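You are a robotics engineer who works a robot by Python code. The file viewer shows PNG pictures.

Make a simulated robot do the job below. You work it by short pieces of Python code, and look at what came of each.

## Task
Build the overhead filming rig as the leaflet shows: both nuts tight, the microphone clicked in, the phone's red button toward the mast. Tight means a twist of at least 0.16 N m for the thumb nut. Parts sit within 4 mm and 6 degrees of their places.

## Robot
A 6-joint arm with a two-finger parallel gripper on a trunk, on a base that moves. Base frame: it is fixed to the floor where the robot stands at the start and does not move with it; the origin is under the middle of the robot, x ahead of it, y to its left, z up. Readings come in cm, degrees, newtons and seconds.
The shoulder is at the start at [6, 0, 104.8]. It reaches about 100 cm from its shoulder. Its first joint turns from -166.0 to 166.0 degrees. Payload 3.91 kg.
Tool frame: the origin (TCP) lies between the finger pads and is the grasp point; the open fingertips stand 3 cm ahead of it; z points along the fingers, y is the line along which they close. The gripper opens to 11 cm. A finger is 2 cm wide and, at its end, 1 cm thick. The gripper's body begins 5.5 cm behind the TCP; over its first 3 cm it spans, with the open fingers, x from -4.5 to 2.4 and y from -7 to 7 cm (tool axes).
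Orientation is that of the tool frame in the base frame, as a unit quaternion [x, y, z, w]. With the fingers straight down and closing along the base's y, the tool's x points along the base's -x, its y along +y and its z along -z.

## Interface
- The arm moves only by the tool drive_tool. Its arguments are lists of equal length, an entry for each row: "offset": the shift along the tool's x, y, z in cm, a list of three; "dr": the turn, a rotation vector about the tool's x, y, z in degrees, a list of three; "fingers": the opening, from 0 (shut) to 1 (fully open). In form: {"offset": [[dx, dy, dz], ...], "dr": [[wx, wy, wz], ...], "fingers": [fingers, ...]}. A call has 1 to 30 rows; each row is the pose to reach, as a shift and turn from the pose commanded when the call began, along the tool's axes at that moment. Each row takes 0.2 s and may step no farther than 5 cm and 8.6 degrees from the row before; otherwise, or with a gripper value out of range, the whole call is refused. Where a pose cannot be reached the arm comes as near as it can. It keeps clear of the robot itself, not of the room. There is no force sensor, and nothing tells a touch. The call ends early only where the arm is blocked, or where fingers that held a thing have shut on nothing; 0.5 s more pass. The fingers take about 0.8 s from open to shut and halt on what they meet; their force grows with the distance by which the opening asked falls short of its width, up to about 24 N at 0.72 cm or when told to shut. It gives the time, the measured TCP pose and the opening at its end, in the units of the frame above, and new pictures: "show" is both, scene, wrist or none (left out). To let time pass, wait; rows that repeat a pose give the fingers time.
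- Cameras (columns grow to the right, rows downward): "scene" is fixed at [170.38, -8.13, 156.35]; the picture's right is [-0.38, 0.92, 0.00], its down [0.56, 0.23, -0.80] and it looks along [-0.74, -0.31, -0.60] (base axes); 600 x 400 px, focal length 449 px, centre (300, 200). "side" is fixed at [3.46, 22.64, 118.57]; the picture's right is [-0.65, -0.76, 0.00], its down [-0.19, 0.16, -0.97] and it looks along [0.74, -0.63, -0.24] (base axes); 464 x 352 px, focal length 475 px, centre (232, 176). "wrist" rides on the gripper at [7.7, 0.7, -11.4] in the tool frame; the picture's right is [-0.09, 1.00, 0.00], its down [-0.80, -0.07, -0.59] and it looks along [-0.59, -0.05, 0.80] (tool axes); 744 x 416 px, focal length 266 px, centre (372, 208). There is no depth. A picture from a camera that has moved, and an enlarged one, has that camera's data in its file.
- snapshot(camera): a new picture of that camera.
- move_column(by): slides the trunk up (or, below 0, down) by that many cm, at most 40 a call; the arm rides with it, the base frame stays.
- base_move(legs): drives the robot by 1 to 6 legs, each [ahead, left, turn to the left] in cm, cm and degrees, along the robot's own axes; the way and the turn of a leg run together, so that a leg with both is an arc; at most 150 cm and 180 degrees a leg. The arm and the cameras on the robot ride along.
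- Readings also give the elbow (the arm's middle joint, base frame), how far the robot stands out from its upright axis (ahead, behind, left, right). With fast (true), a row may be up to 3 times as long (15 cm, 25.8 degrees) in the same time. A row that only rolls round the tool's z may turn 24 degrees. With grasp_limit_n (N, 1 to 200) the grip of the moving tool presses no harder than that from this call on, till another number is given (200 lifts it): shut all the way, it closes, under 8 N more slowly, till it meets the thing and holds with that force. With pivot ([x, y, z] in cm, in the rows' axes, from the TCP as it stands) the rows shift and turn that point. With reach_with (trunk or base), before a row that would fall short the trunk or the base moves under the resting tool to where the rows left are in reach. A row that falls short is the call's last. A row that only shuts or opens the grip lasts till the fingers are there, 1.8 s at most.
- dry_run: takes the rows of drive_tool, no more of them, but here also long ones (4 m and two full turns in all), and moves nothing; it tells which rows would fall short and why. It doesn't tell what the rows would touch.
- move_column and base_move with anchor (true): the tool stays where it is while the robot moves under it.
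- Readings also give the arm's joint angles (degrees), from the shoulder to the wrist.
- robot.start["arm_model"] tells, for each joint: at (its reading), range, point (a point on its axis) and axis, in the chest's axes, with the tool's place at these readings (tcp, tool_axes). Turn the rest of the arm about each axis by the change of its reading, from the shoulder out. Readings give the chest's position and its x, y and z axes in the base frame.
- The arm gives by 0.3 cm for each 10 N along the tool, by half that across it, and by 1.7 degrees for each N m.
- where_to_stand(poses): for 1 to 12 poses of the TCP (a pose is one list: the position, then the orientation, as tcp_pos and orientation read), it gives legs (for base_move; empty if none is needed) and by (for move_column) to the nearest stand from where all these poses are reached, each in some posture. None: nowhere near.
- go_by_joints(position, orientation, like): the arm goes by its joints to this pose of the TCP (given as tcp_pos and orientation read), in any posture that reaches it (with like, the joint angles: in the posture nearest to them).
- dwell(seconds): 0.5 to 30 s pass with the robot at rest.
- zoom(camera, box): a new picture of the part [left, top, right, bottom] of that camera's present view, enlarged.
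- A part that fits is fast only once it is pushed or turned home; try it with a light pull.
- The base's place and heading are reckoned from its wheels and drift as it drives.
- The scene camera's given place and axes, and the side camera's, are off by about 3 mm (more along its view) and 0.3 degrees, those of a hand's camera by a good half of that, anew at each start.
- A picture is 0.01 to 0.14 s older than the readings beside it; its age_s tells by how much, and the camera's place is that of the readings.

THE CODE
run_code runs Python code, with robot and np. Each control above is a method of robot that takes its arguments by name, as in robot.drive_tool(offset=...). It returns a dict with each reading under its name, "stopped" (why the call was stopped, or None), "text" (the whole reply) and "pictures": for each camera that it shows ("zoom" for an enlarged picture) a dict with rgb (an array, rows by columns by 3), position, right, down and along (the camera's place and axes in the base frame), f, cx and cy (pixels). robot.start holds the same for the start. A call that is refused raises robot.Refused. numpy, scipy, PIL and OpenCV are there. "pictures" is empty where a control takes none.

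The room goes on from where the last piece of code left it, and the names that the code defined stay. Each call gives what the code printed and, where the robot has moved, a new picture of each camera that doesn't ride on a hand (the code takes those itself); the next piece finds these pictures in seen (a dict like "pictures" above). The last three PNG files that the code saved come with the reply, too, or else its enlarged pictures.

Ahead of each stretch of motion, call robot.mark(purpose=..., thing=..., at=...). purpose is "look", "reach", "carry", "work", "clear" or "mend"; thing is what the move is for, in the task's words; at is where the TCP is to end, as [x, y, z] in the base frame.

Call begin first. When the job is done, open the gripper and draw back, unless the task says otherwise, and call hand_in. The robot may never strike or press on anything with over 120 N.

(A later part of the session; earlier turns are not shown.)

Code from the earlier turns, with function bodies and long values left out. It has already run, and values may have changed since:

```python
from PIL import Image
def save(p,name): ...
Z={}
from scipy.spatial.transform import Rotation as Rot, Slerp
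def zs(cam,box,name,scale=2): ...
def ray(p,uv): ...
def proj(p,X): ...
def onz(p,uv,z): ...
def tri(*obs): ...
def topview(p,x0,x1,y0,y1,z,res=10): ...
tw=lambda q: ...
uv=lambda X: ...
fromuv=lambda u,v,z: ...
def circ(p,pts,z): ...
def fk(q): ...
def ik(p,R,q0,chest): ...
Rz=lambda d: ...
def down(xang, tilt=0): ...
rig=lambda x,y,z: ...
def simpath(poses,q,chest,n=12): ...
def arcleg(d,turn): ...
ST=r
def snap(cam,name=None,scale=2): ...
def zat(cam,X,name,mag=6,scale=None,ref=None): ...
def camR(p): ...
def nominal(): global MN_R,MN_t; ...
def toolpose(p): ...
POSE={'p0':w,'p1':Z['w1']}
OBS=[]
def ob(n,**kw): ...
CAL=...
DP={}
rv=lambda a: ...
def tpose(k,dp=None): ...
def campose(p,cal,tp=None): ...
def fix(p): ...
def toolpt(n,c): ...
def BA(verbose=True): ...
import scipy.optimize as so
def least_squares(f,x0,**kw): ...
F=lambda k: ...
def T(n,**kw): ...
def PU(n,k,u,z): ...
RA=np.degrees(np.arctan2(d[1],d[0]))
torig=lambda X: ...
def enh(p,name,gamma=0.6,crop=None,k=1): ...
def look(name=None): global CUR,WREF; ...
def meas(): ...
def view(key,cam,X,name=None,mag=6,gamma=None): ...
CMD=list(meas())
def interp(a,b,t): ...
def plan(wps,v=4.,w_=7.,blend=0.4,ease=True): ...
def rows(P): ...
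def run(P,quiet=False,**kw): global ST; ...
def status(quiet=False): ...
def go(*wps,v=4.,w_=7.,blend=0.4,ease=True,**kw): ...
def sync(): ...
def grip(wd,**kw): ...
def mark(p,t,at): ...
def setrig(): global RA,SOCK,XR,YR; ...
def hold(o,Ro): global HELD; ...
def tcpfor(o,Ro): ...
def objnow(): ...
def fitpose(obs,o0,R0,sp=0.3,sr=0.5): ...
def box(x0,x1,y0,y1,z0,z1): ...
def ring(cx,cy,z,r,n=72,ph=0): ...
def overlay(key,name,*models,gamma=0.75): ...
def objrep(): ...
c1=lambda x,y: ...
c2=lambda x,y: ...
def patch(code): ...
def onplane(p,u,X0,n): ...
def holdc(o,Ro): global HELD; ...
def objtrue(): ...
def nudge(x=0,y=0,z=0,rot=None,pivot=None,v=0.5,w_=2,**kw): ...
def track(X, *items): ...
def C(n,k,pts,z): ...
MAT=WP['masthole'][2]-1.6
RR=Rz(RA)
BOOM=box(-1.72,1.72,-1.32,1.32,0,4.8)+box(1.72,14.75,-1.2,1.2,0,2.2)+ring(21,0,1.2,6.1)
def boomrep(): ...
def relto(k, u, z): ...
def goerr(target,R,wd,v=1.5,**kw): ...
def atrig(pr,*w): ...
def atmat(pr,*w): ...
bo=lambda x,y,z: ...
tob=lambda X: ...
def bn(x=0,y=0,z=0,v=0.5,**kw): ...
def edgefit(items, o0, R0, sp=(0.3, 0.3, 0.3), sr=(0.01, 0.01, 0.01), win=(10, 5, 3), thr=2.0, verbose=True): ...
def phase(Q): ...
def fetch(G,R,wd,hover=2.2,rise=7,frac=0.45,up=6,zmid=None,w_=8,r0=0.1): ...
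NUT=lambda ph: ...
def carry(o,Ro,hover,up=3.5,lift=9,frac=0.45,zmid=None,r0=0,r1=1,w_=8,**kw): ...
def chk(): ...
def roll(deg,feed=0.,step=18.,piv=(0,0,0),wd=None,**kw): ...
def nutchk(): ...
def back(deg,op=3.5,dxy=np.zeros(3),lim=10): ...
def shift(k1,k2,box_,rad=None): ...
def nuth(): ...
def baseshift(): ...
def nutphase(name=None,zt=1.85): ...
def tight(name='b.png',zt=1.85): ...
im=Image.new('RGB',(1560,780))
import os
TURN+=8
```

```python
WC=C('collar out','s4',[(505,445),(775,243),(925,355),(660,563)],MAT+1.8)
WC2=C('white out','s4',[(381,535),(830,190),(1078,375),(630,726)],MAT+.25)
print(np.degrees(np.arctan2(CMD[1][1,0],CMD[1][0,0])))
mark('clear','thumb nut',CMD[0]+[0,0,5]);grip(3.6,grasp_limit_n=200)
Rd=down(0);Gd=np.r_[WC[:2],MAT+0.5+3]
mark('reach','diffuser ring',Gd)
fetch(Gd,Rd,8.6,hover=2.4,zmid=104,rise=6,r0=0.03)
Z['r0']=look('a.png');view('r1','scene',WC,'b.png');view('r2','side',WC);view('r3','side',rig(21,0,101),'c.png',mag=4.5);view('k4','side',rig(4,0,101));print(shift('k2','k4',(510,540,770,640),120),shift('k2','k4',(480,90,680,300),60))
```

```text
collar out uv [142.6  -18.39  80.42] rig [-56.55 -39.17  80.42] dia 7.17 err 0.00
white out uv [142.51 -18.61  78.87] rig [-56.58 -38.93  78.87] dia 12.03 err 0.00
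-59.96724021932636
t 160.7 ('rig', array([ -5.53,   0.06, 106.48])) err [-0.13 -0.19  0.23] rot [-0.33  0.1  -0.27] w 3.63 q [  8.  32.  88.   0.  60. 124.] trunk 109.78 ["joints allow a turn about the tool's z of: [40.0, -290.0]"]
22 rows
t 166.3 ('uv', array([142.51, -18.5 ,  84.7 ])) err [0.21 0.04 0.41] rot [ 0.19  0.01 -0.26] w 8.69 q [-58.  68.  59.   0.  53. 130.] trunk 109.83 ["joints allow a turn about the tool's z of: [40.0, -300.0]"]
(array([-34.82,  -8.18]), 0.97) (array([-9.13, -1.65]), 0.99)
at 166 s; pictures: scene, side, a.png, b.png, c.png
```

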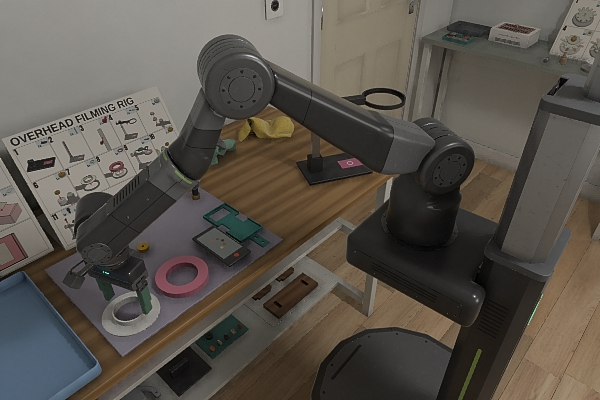

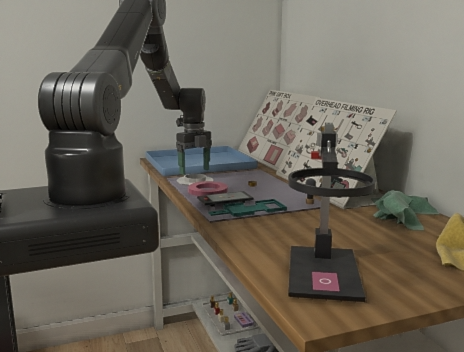

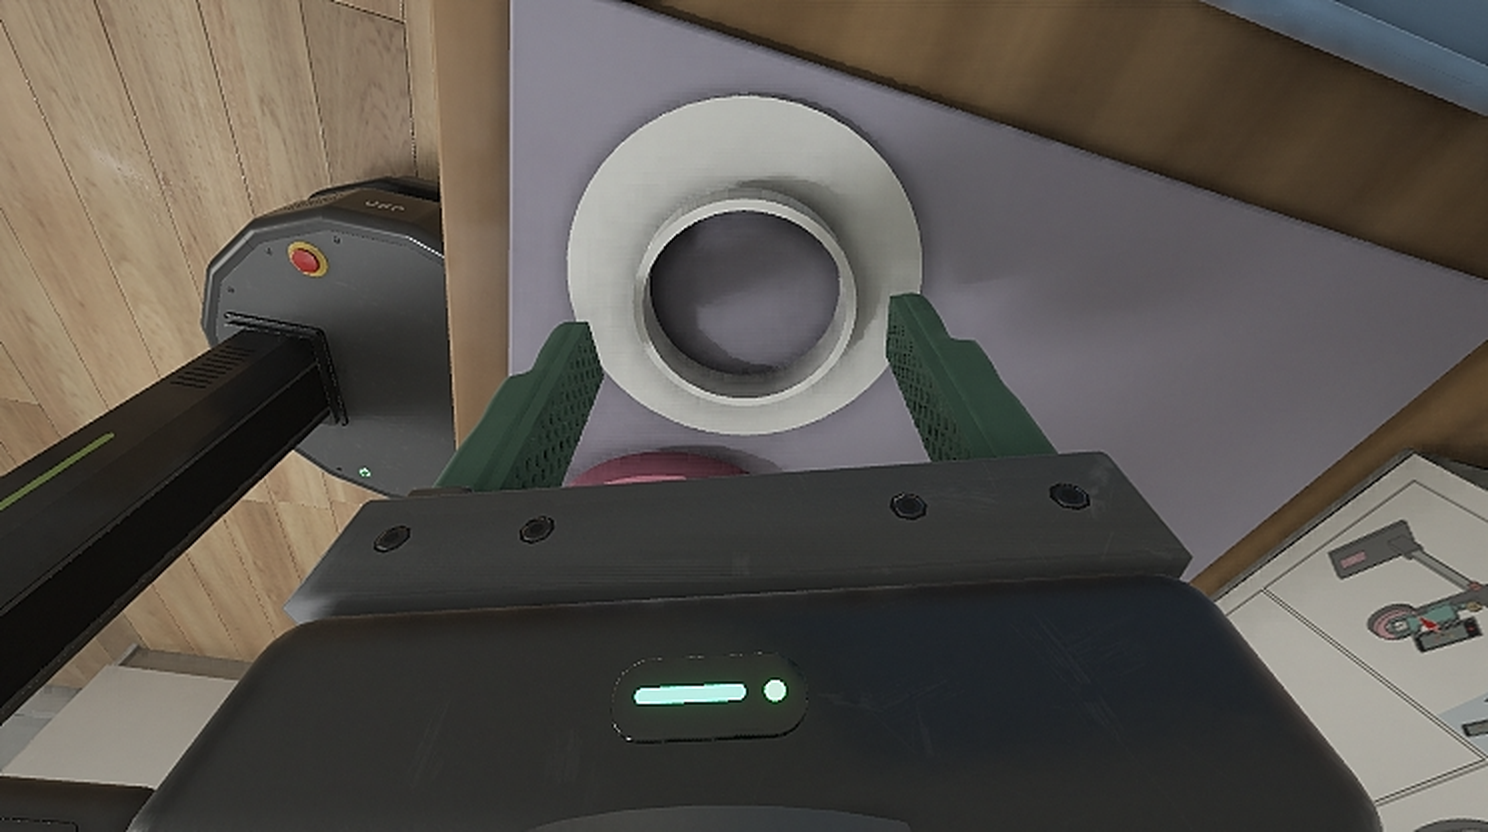

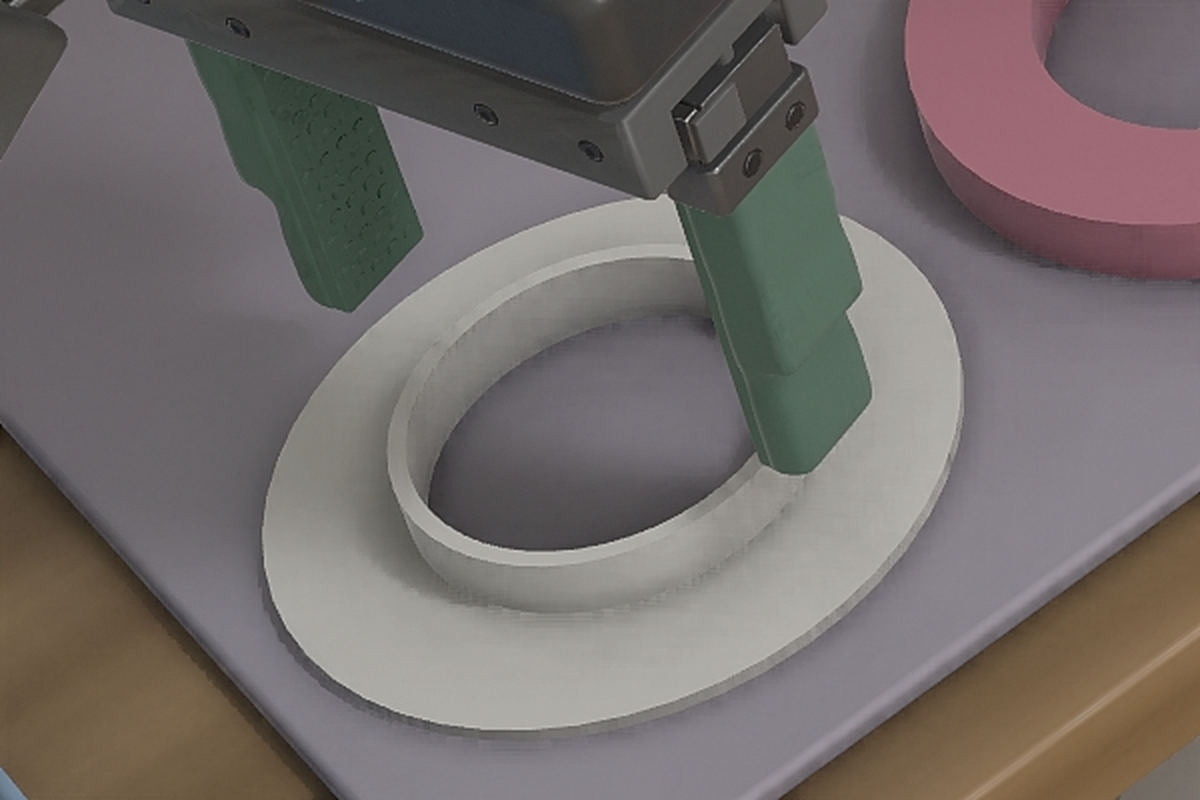

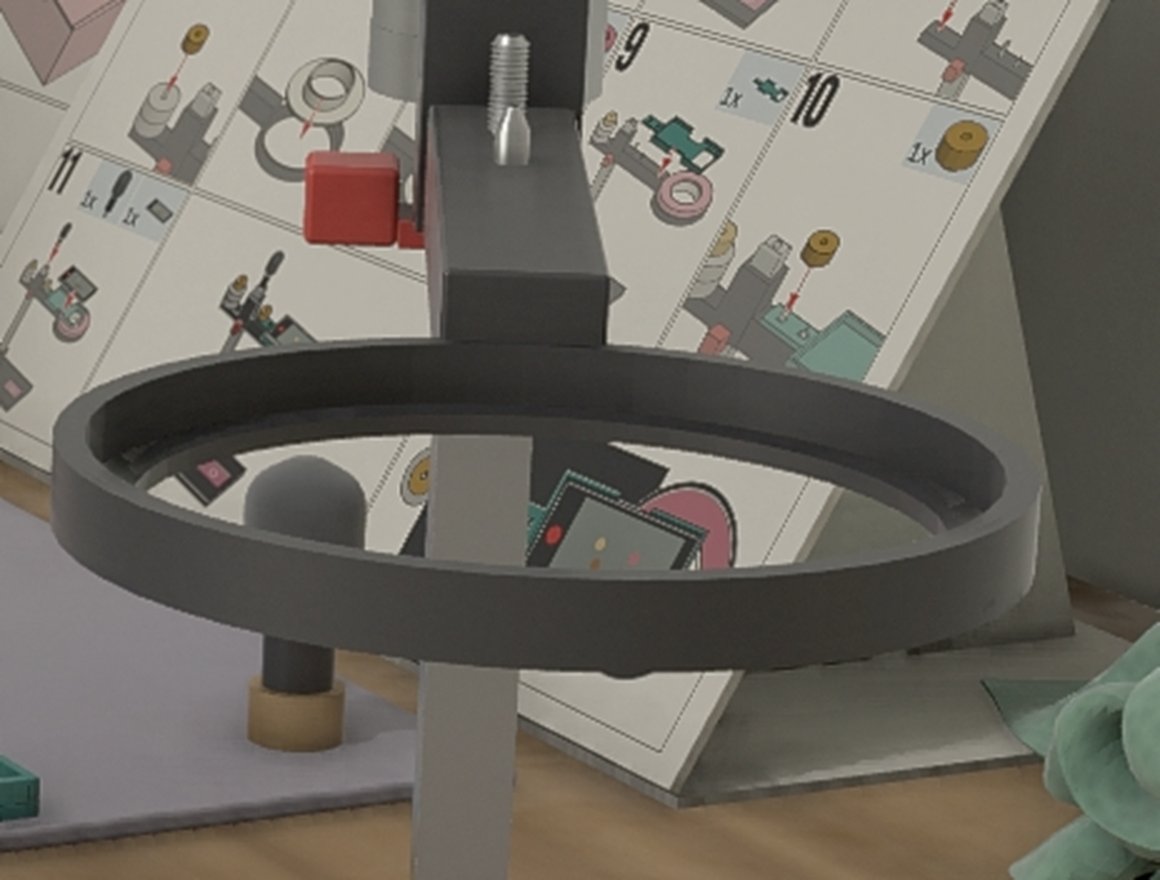

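```python
view('r4','scene',rig(18,0,101));view('r5','wrist',WC,None,mag=2)
BO0=rig(0,-.11,99.75);BR0=rv(RR@np.array([.3,.1,-1.1]))@RR
HOOP=ring(21,0,1.2,6.1)+ring(21,0,1.2,6.5)
def arc(cx,cy,z,r,a0,a1,n=40):
    t=np.radians(np.linspace(a0,a1,n));return [np.c_[cx+r*np.cos(t),cy+r*np.sin(t),np.full(n,z)]]
ln=lambda *p:[np.array(p,float)]
BO0,BR0=fitpose([('r3',(441,268),(14.75,-1.2,2.2)),('r3',(609,276),(14.75,1.2,2.2)),('r3',(510,36),(4,0,3.88)),('r3',(513,108),(6.6,0,3.18))],BO0,BR0,sp=.05,sr=.5)
BO,BR=edgefit([('r3',arc(21,0,1.2,6.1,-70,70)+arc(21,0,0,6.5,-80,80)+arc(21,0,1.2,6.5,110,250)),('r4',HOOP+arc(21,0,0,6.5,-160,-30)+ln((7,-1.2,0),(14.5,-1.2,0))+ln((8,1.2,2.2),(14.5,1.2,2.2))),('k4',ln((1.72,-1.32,2.4),(1.72,-1.32,4.8),(1.72,1.32,4.8),(1.72,1.32,2.4)))],BO0,BR0,sp=(.2,.1,.05),sr=(1,1,1),win=(6,4,2));boomrep()
overlay('r3','a.png',(BOOM+HOOP,BO,BR));overlay('r4','b.png',(BOOM+HOOP,BO,BR))
ob('Ts2',r1=(237,27));ob('Ts3',r1=(485,114));ob('Ts4',r1=(591,151))
def BAq():
    old={}
    for k in list(POSE):
        if k!=CUR and not any(Z[q].get('pose')==k and (n[0]=='T' or Z[q]['cam']=='wrist') for n,q,_ in OBS): old[k]=POSE.pop(k)
    BA(False);POSE.update(old);print(DP[CUR])
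def refine(obs):
    # refine the present tool pose only, from tool points in fixed cameras or known points in the hand camera
    def res(x):
        DP[CUR]=x;t,R=tpose(CUR)
        return np.r_[np.concatenate([proj(F(k),(t+R@toolpt(n,CAL['tool'])) if isinstance(n,str) else n)-u for n,k,u in obs]),x/np.array([.08]*3+[.08]*3)]
    s=so.least_squares(res,np.zeros(6),method='lm');DP[CUR]=s.x;print('refine',s.x,s.fun[:-6].round(1))
refine([('Ts2','r1',(237,27)),('Ts3','r1',(485,114)),('Ts4','r1',(591,151))])
A1,_=edgefit([('r5',ring(0,0,0,6.0)),('s4',ring(0,0,0,6.0))],WC2,np.eye(3),win=(6,4,2));print(uv(A1))
A2,_=edgefit([('r5',ring(0,0,0,3.58)+ring(0,0,0,3.28)),('s4',ring(0,0,0,3.58)+ring(0,0,0,3.28))],A1+[0,0,1.45],np.eye(3),win=(4,3,2));print(uv(A2))
overlay('r5','c.png',(ring(0,0,0,6.0),A1,np.eye(3)),(ring(0,0,0,3.58),A2,np.eye(3)))
```

```text
fit res [ 0.1  0.6  0.4  0.2 -0.1  0.1 -0.9 -1.6] shift [ 0.02  0.08 -0.1 ] [-0.75 -0.39 -0.44]
edgefit n [253, 530, 49] inl 0.90 shift [-0.029, 0.056, 0.072, 0.447, 0.441, -0.009]
boom [-0.01  0.02 99.72] [ 0.01  0.14 -1.55] stud1 [ -5.6    0.17 104.54] stud2 [  4.    -0.09 103.59] hoop [ 20.99  -0.54 100.87]
refine [-0.02  0.07 -0.04 -0.04  0.   -0.02] [-0.2  0.8  0.6 -0.1 -0.7 -0.8]
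edgefit n [178, 216] inl 0.96 shift [0.058, 0.026, 0.043, -0.001, 0.0, 0.0]
[142.55 -18.57  78.91]
edgefit n [211, 210] inl 0.77 shift [0.022, 0.005, -0.117, -0.0, 0.001, -0.0]
[142.57 -18.55  80.24]
at 166 s; pictures: a.png, b.png, c.png
```

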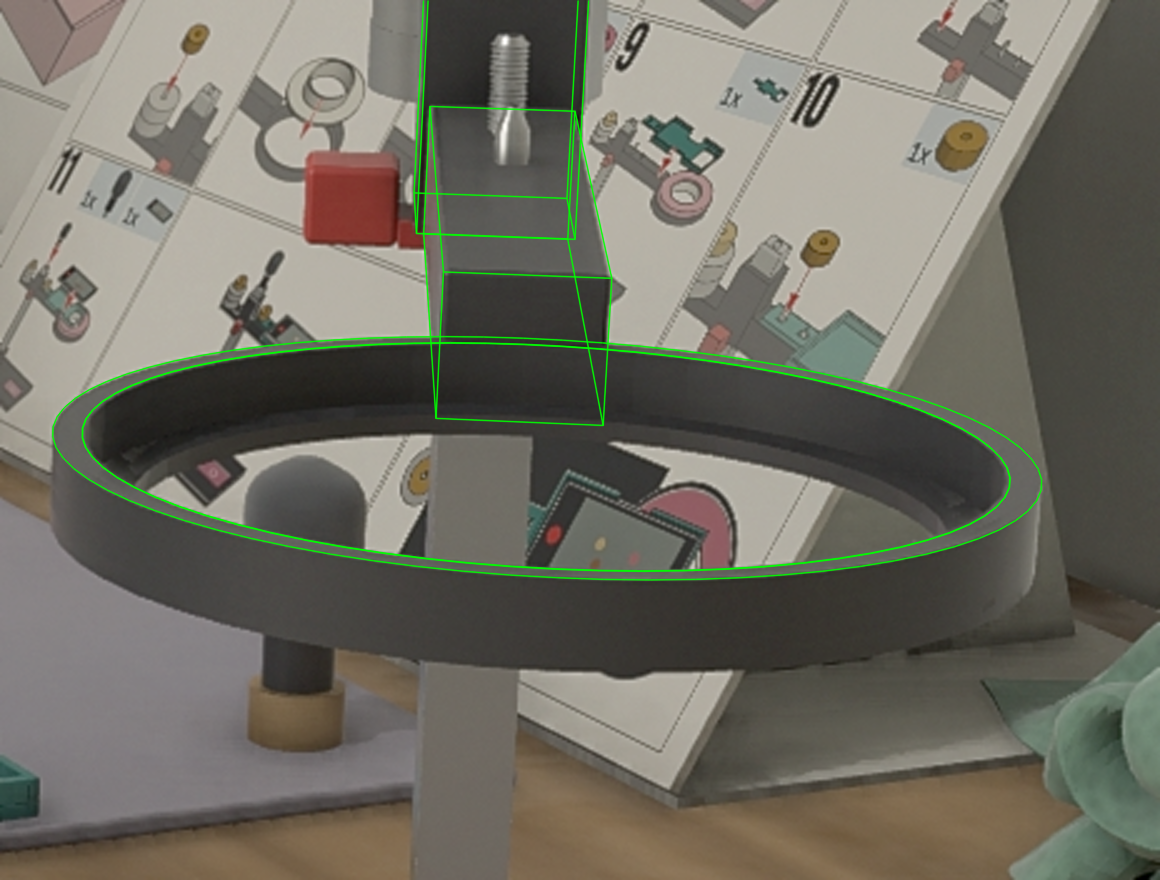

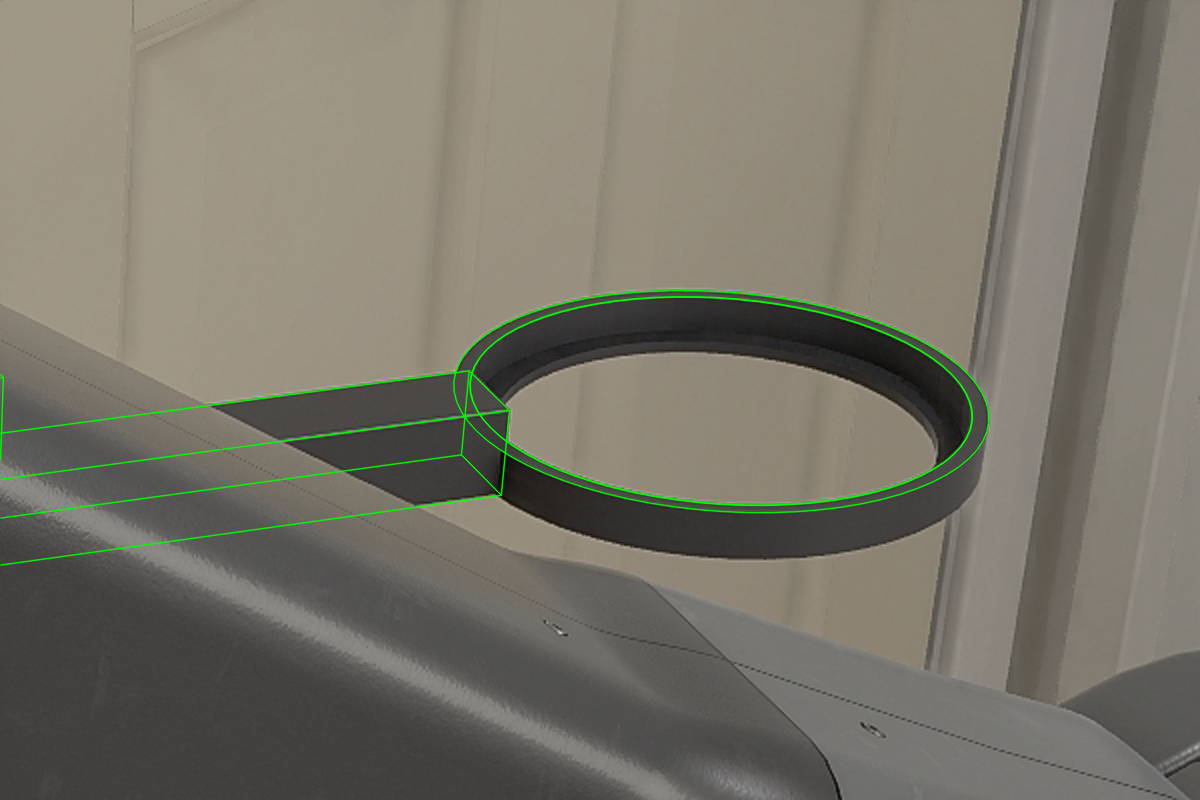

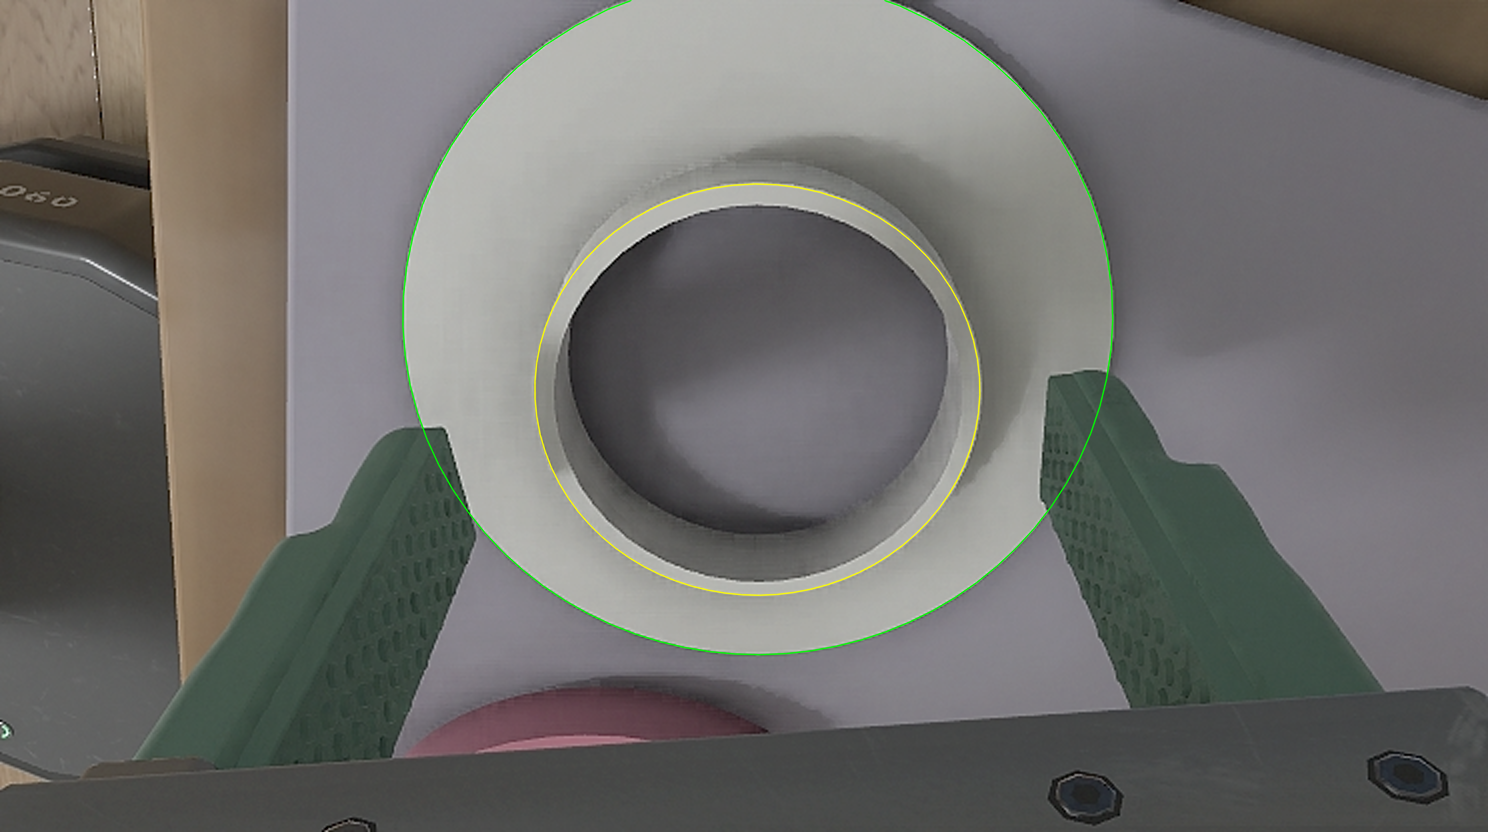

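```python
t,Rt=tpose(CUR)
goerr(np.r_[A1[:2],MAT+3.5],Rd,8.6);grip(0)
assert 6.9<ST['width']<7.3
look();view('r6','wrist',WC,None,mag=1.8)
t,Rt=tpose(CUR);X0=np.r_[t[:2],MAT];X0=X0+Rt[:,0]*((A1-X0)@Rt[:,0])
WHITE=ring(0,0,.3,6.0)+ring(0,0,1.6,3.3)
X,Rx=edgefit([('r6',WHITE)],X0,np.eye(3),sp=(.3,.3,.1),sr=(.1,.1,.01),win=(8,4,2))
HELD=(Rt.T@(X-t),Rt.T@Rx@Rz(RA));print(HELD[0])
assert abs(HELD[0][1])<.06
mark('carry','diffuser ring',tcpfor(bo(21,0,.3),BR)[0])
carry(bo(21.05,0,2.2),BR,0.5,up=4)
look();view('t1','scene',rig(18,0,105),'a.png');view('t2','side',rig(21,0,102.5),'b.png',mag=4.5);view('t3','wrist',bo(21,0,0),'c.png',mag=1.8);objrep()
```

```text
t 167.5 ('uv', array([142.67, -18.76,  82.2 ])) err [ 0.28 -0.09  0.45] rot [ 0.23 -0.01 -0.28] w 8.69 q [-58.  70.  58.   0.  52. 130.] trunk 109.83 ["joints allow a turn about the tool's z of: [40.0, -300.0]"]
t 168.7 ('uv', array([142.71, -18.7 ,  82.25])) err [ 0.33 -0.03  0.5 ] rot [ 0.08  0.01 -0.18] w 6.99 q [-58.  70.  58.   0.  52. 130.] trunk 109.83 ["joints allow a turn about the tool's z of: [40.0, -300.0]"]
edgefit n [226] inl 0.93 shift [-0.014, -0.013, 0.124, -0.028, -0.01, -0.0]
[-0.12  0.01  3.51]
28 rows every row is in reach
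t 175.4 ('rig', array([ 20.92,  -0.47, 105.68])) err [-0.22 -0.05  0.04] rot [-0.36  0.24 -0.03] w 6.99 q [40. 32. 88.  0. 59. 33.] trunk 109.74 ["joints allow a turn about the tool's z of: [140.0, -200.0]"]
  obj [ 20.98  -0.38 102.17] [-0.05  0.23 -1.63]
at 175 s; pictures: scene, side, a.png, b.png, c.png
```

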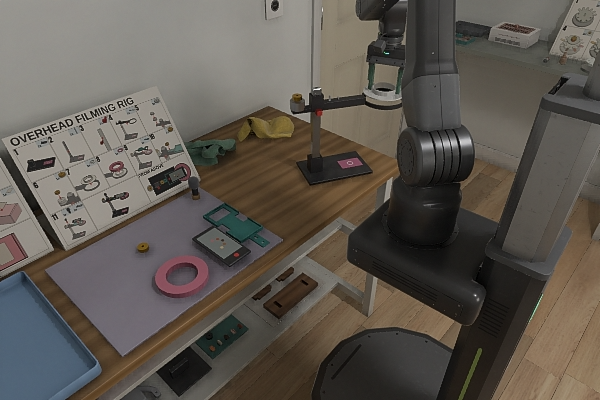

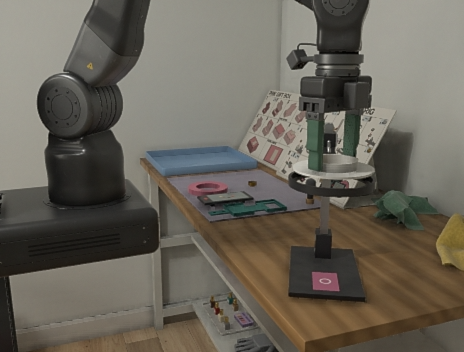

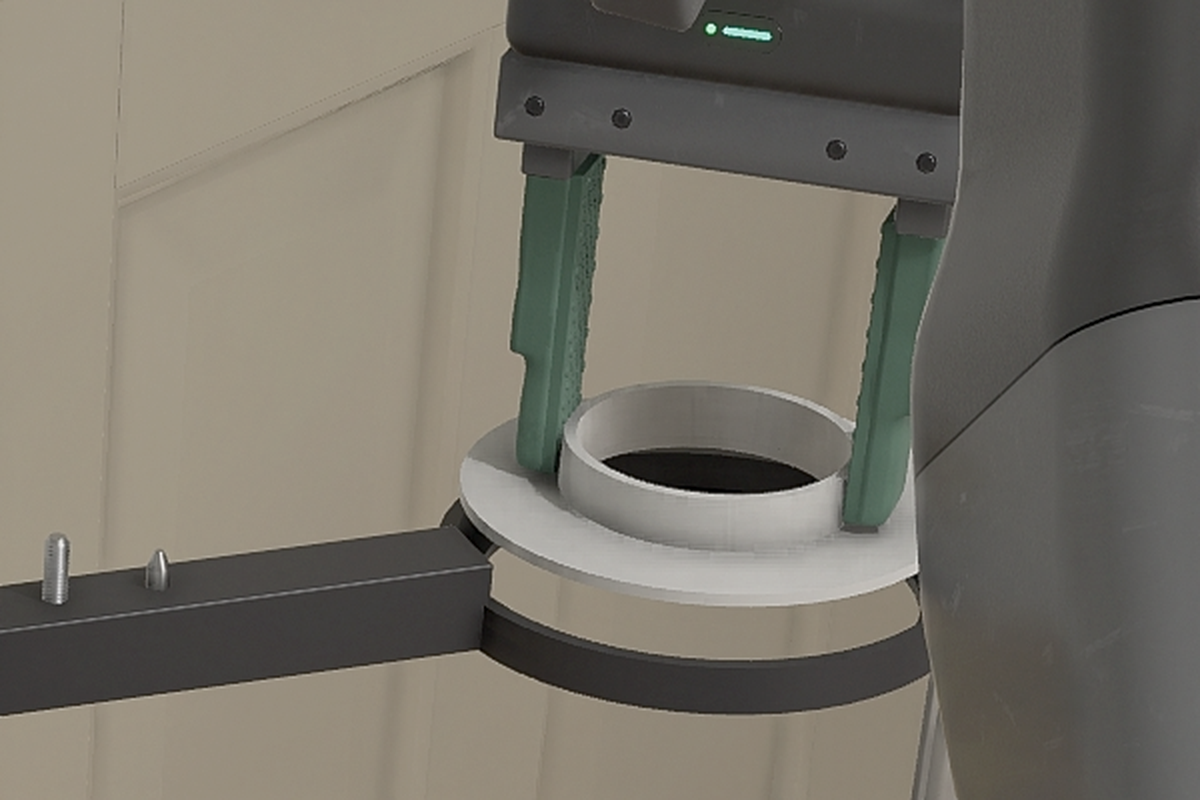

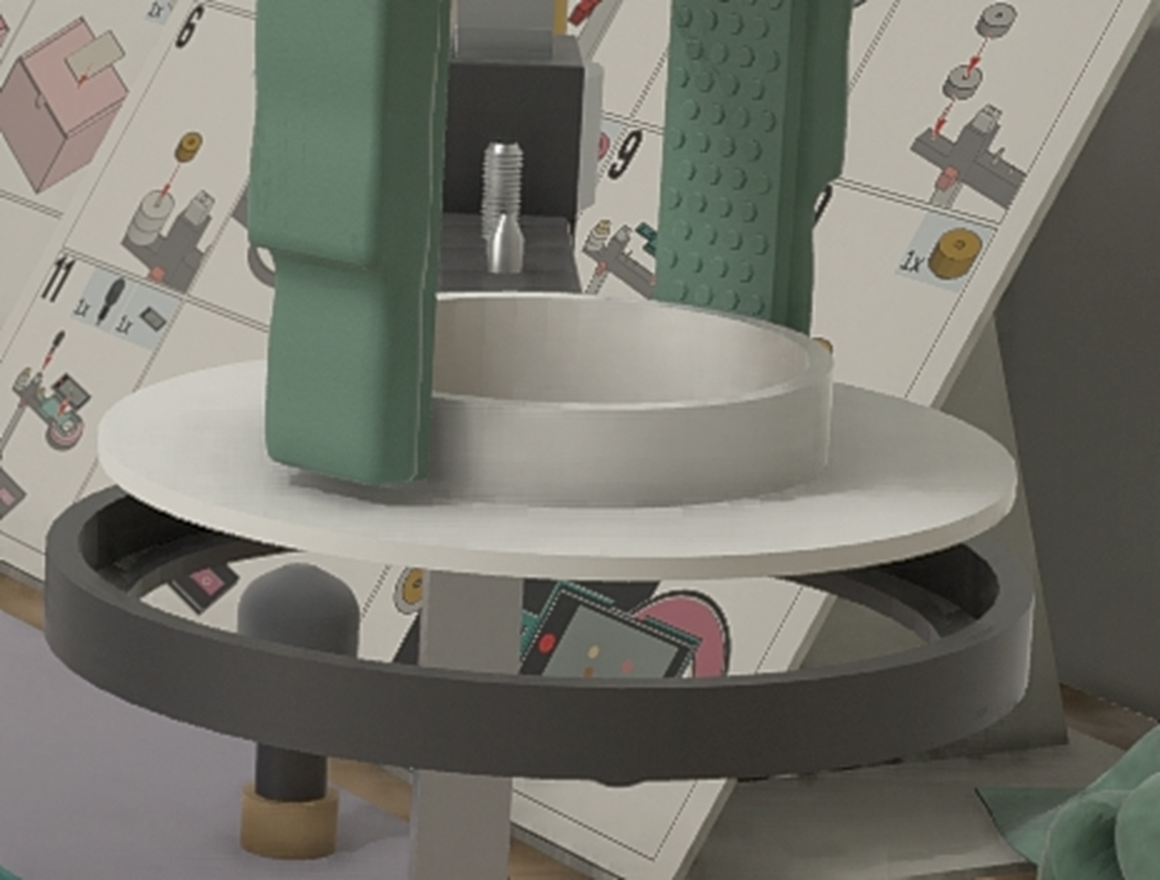

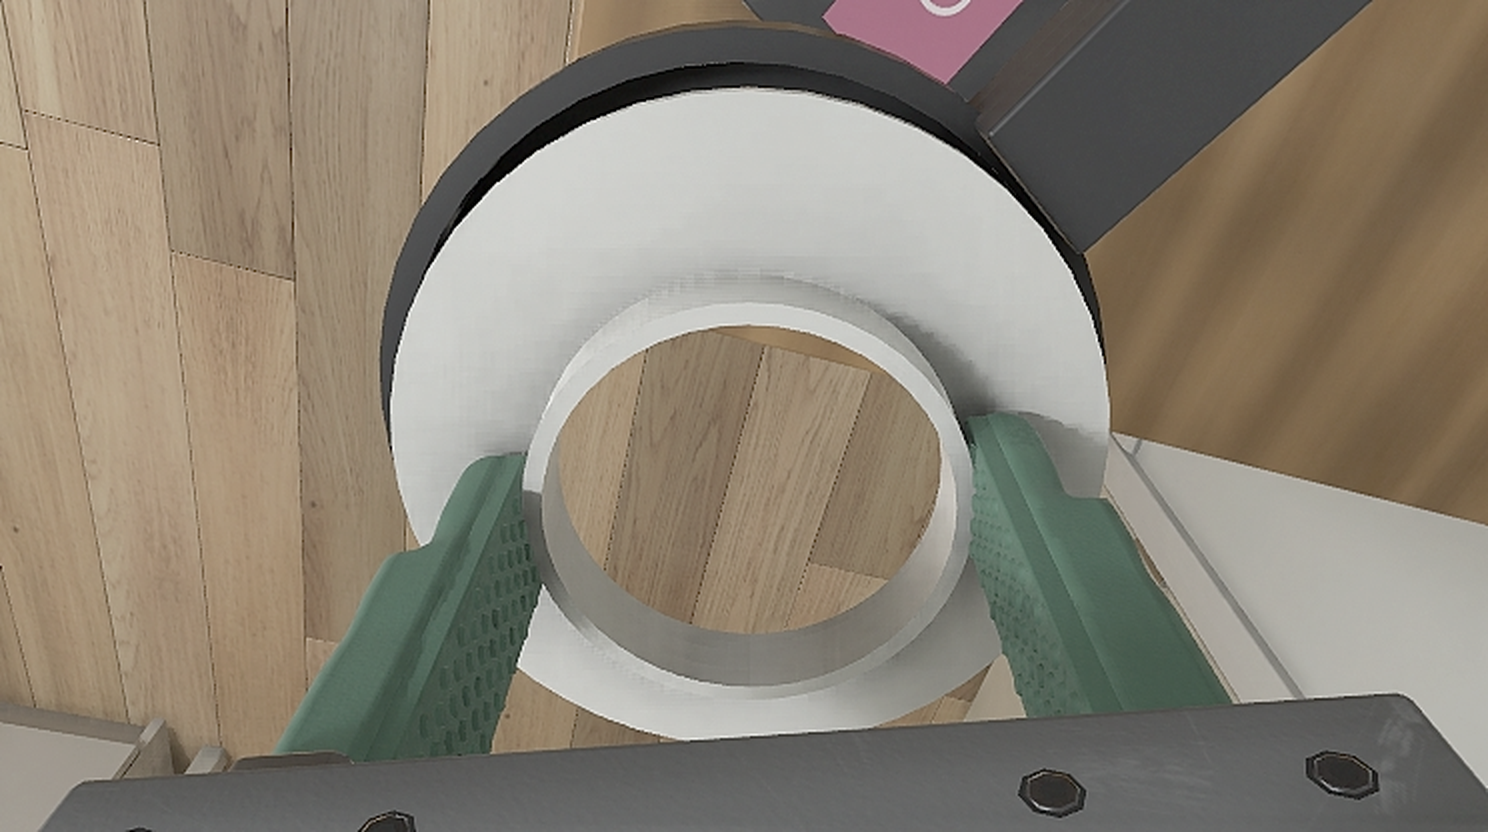

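```python
refine([('Ts1','t1',(535,104.5)),('Ts2','t1',(622,118)),('Ts3','t1',(836.5,149.5)),('Ts4','t1',(926.5,162))])
def whitefit(o,R,win=(6,4,2)):
    o,R=edgefit([('t1',arc(0,0,0,6.0,-200,-90)+arc(0,0,.3,6,130,160)+arc(0,0,1.6,3.6,10,130)),('t2',arc(0,0,0,6.0,-85,85)+arc(0,0,.3,6,90,130)+arc(0,0,.3,6,-130,-95)+arc(0,0,1.6,3.6,110,190)),('t3',WHITE)],o,R,sp=(.3,.3,.3),sr=(.3,.3,.01),win=win)
    e=tob(o);print(e,Rot.from_matrix(BR.T@R).as_rotvec(degrees=True));return o,R,e
o,R,e=whitefit(*objtrue())
h,_=edgefit([('t3',arc(0,0,1.2,6.1,-160,-90)+arc(0,0,1.2,6.5,-90,-50)+arc(0,0,1.2,6.5,150,165))],bo(21,0,0),BR,sp=(.3,.3,.03),win=(4,3,2));print(tob(h))
overlay('t3','a.png',(WHITE,o,R),(HOOP,BO,BR))
```

```text
refine [-0.    0.01 -0.01 -0.02  0.   -0.01] [-0.1  0.7 -0.3 -0.2  0.2 -0.5  0.1  0. ]
edgefit n [97, 227, 247] inl 0.91 shift [0.005, -0.001, -0.017, 0.234, 0.247, -0.0]
[20.99  0.16  2.47] [ 0.19  0.35 -0.09]
edgefit n [111] inl 0.94 shift [0.034, 0.026, 0.019, -0.0, 0.0, 0.0]
[21.03  0.03  0.02]
at 175 s; pictures: a.png
```

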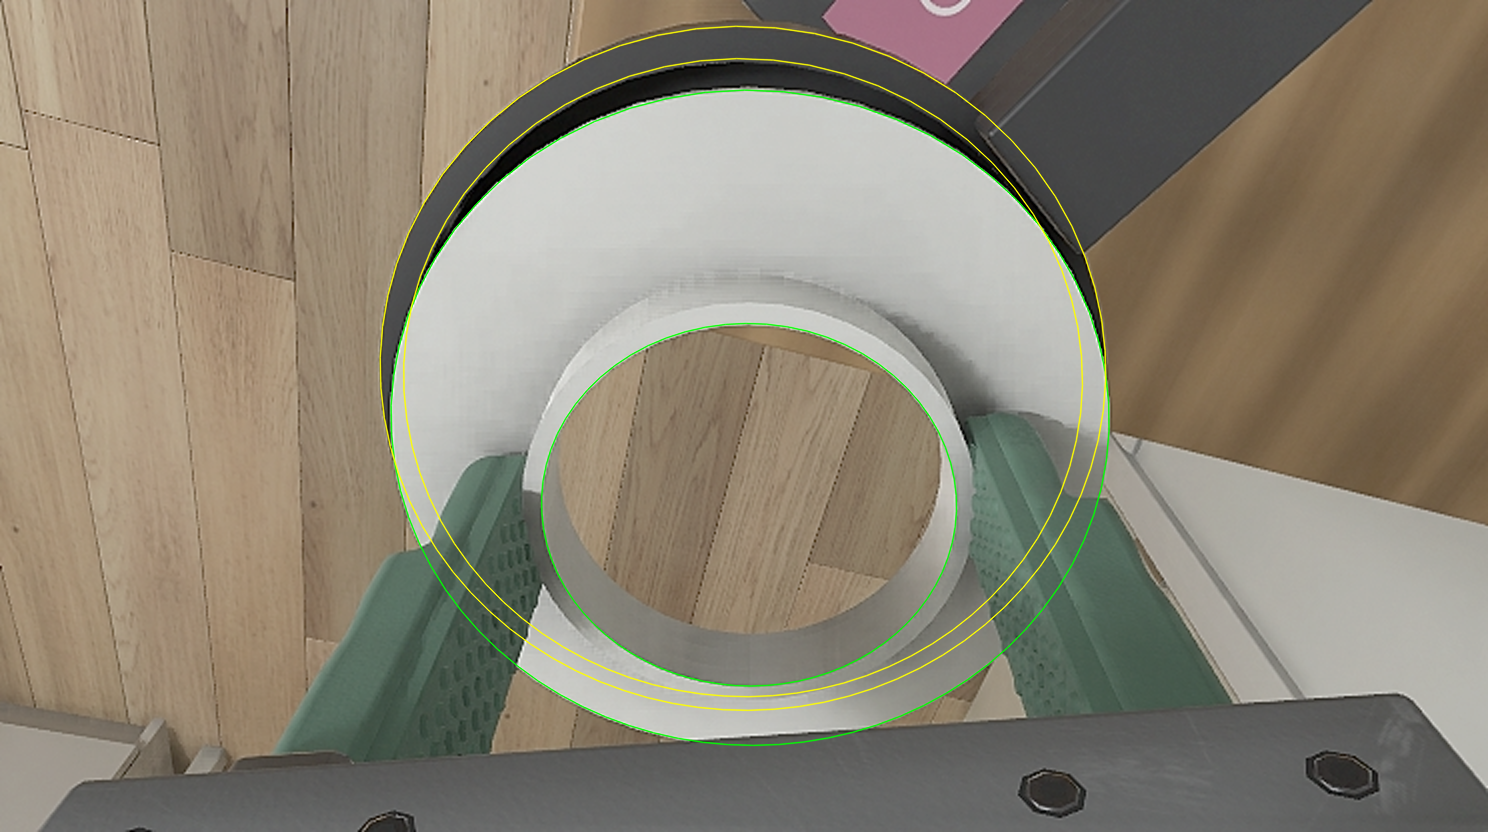

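```python
t,Rt=tpose(CUR);HELD=(Rt.T@(o-t),Rt.T@R)
def wchk():
    look();view('t1','scene',rig(18,0,105),'a.png');view('t2','side',rig(21,0,102.5),'b.png',mag=4.5);view('t3','wrist',bo(21,0,0),'c.png',mag=1.8)
    o,R=objnow()
    o,R=edgefit([('t1',arc(0,0,1.6,3.6,10,130)+arc(0,0,1.6,3.3,-150,-80)),('t2',arc(0,0,1.6,3.6,100,190))],o,R,win=(6,4,2));e=tob(o);print('fixed',e)
    o1,_=objnow();h,_=edgefit([('t3',arc(0,0,1.2,6.5,-100,-30)+arc(0,0,1.2,6.5,135,165)+arc(0,0,0,6.5,-150,-110))],bo(21,0,0),BR,sp=(.3,.3,.05),win=(5,3,2));e2=BR.T@(o1-h);print('wrist',e2);return e,e2
bn(.02,-.11,1.4-e[2],v=.6);e,e2=wchk()
if np.hypot(*((e[:2]-[21.01,.01]+e2[:2])/2))<0.075:
    bn(0,0,.32-e[2],v=.5);e,e2=wchk()
```

```text
t 177.2 ('rig', array([ 20.96,  -0.84, 104.72])) err [-0.19 -0.31  0.14] rot [-0.31  0.19  0.05] w 6.99 q [40. 33. 89.  0. 58. 33.] trunk 109.74 ["joints allow a turn about the tool's z of: [140.0, -200.0]"]
edgefit n [72, 30] inl 0.97 shift [0.025, 0.076, 0.063, -0.0, 0.0, 0.0]
fixed [21.07 -0.13  1.58]
edgefit n [104] inl 0.96 shift [-0.016, -0.077, -0.027, 0.0, -0.0, 0.0]
wrist [ 0.06 -0.12  1.55]
at 177 s; pictures: scene, side, a.png, b.png, c.png
```

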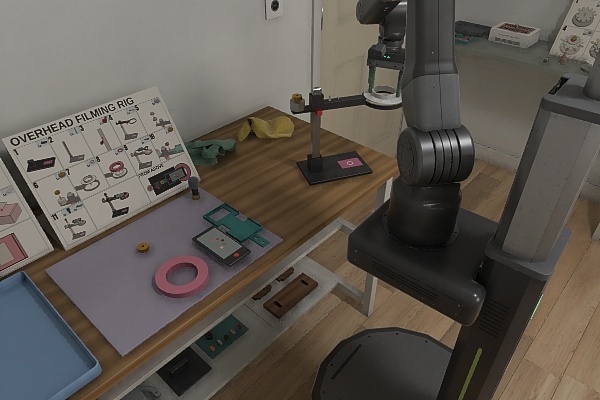

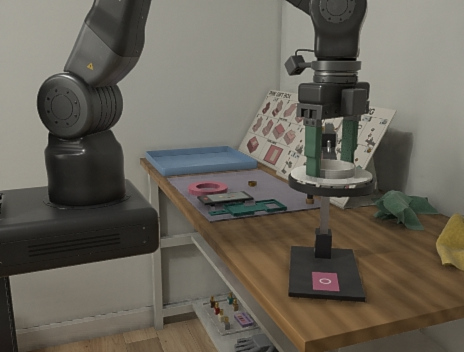

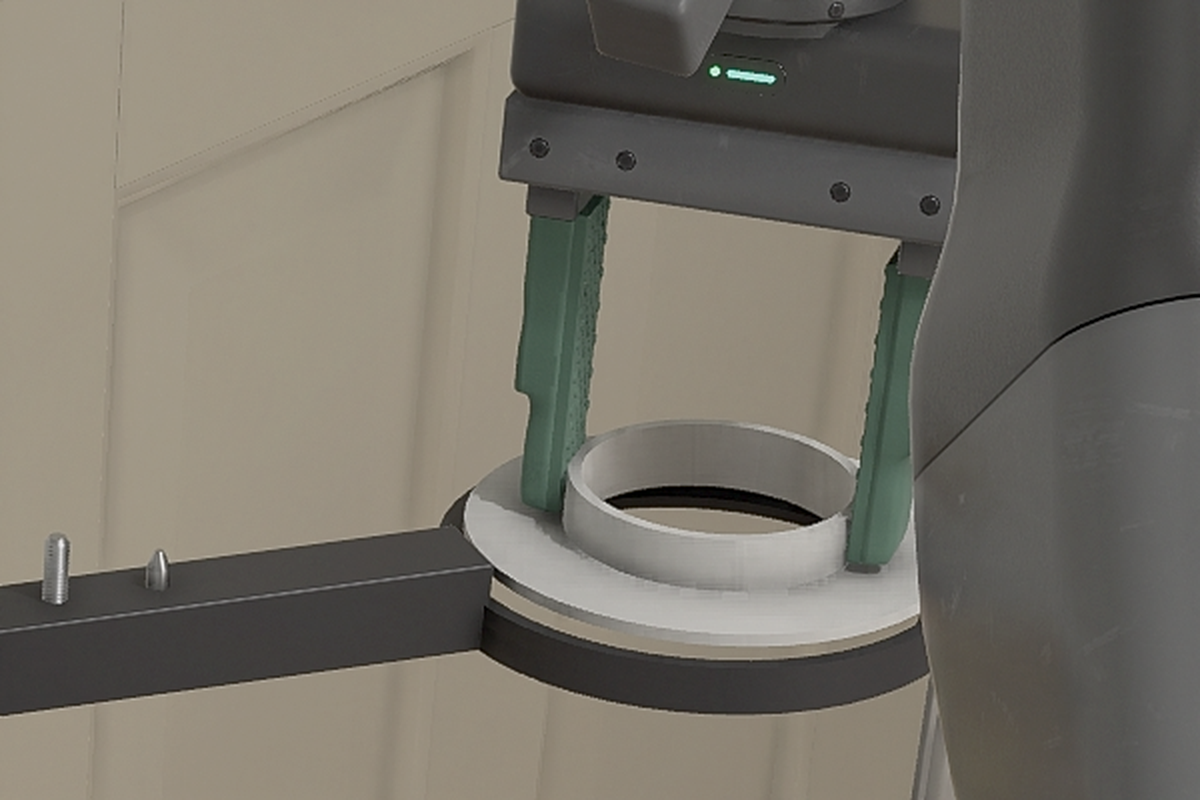

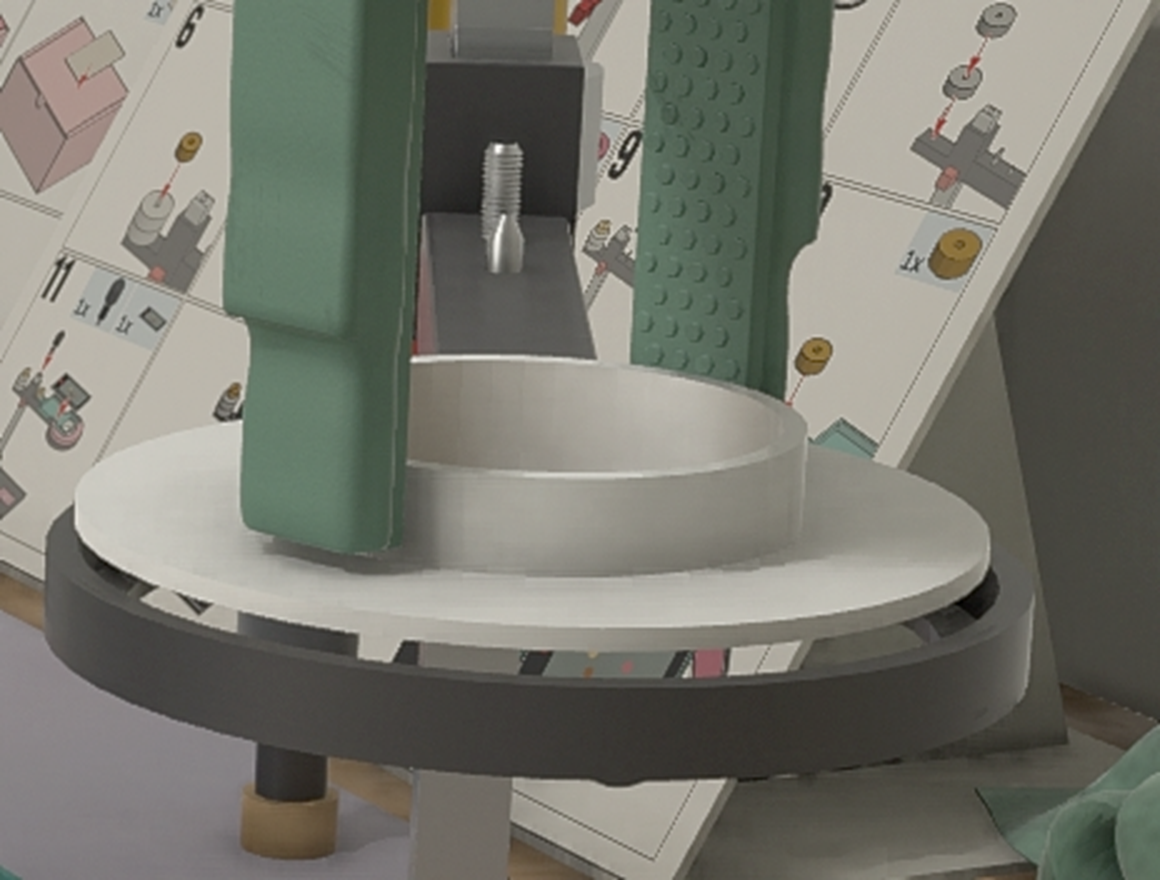

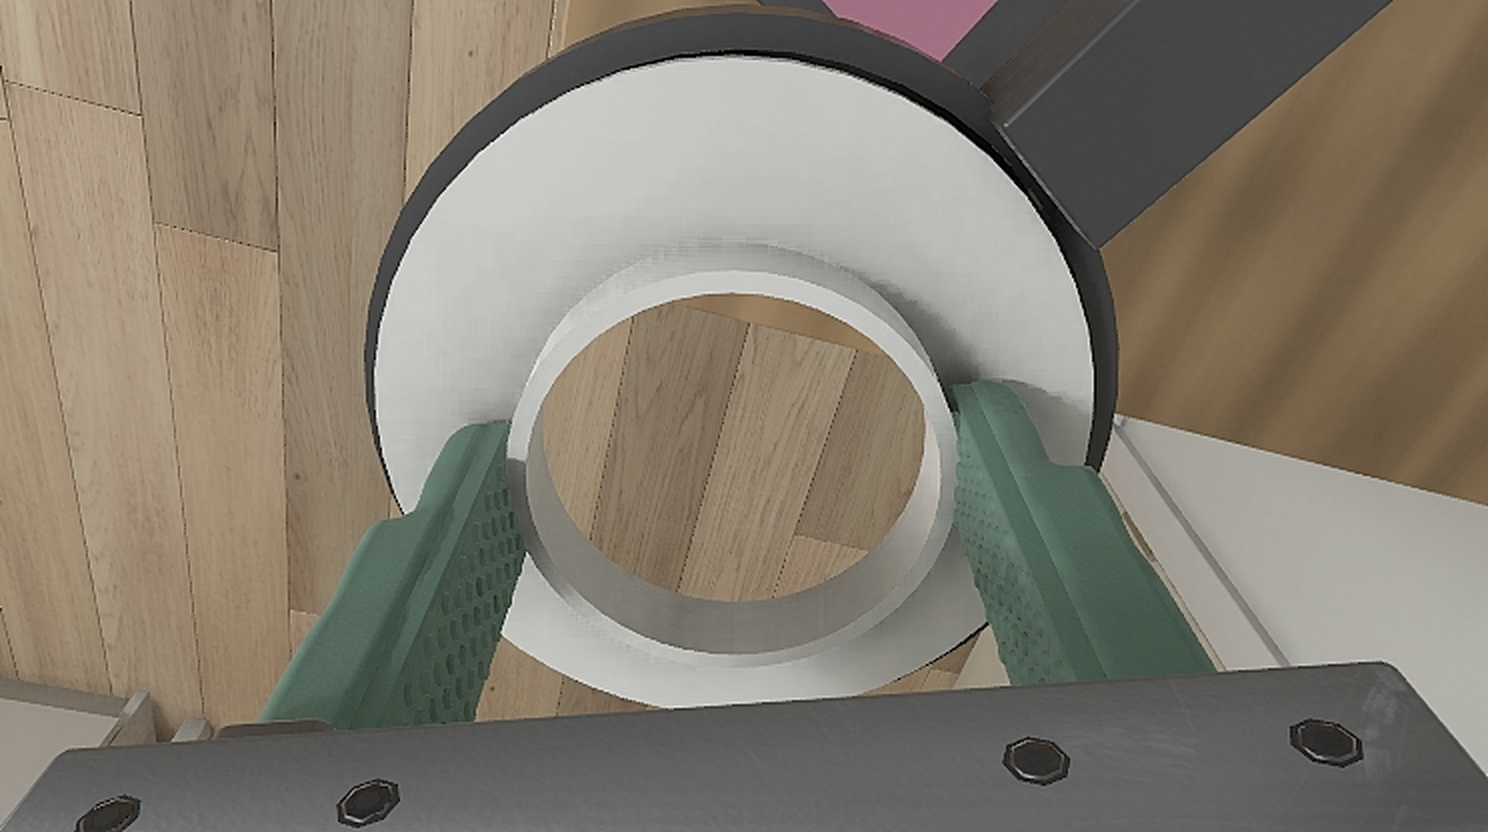

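```python
bn(-.04,.11,-.2,v=.3);e,e2=wchk()
if np.hypot(*((e[:2]-[21.01,.01]+e2[:2])/2))<0.075:
    bn(0,0,.35-e[2],v=.35);e,e2=wchk()
```

```text
t 178.2 ('rig', array([ 20.99,  -0.67, 104.59])) err [-0.12 -0.25  0.21] rot [-0.39  0.1   0.06] w 6.99 q [40. 33. 89.  0. 58. 33.] trunk 109.74 ["joints allow a turn about the tool's z of: [140.0, -200.0]"]
edgefit n [61, 32] inl 0.99 shift [-0.019, 0.016, 0.037, -0.0, 0.0, 0.0]
fixed [21.06 -0.02  1.43]
edgefit n [108] inl 0.99 shift [0.027, -0.02, -0.007, -0.0, -0.0, 0.0]
wrist [ 0.05 -0.02  1.4 ]
t 179.5 ('rig', array([ 20.96,  -0.63, 103.66])) err [-0.16 -0.2   0.36] rot [-0.35  0.2   0.03] w 6.99 q [40. 34. 90.  0. 56. 33.] trunk 109.74 ["joints allow a turn about the tool's z of: [140.0, -200.0]"]
edgefit n [78, 31] inl 1.00 shift [0.094, -0.028, -0.003, -0.0, 0.0, 0.0]
fixed [21.13 -0.02  0.46]
edgefit n [86] inl 1.00 shift [-0.049, 0.032, -0.027, 0.0, 0.0, 0.0]
wrist [ 0.08 -0.02  0.49]
at 180 s; pictures: scene, side, a.png, b.png, c.png
```

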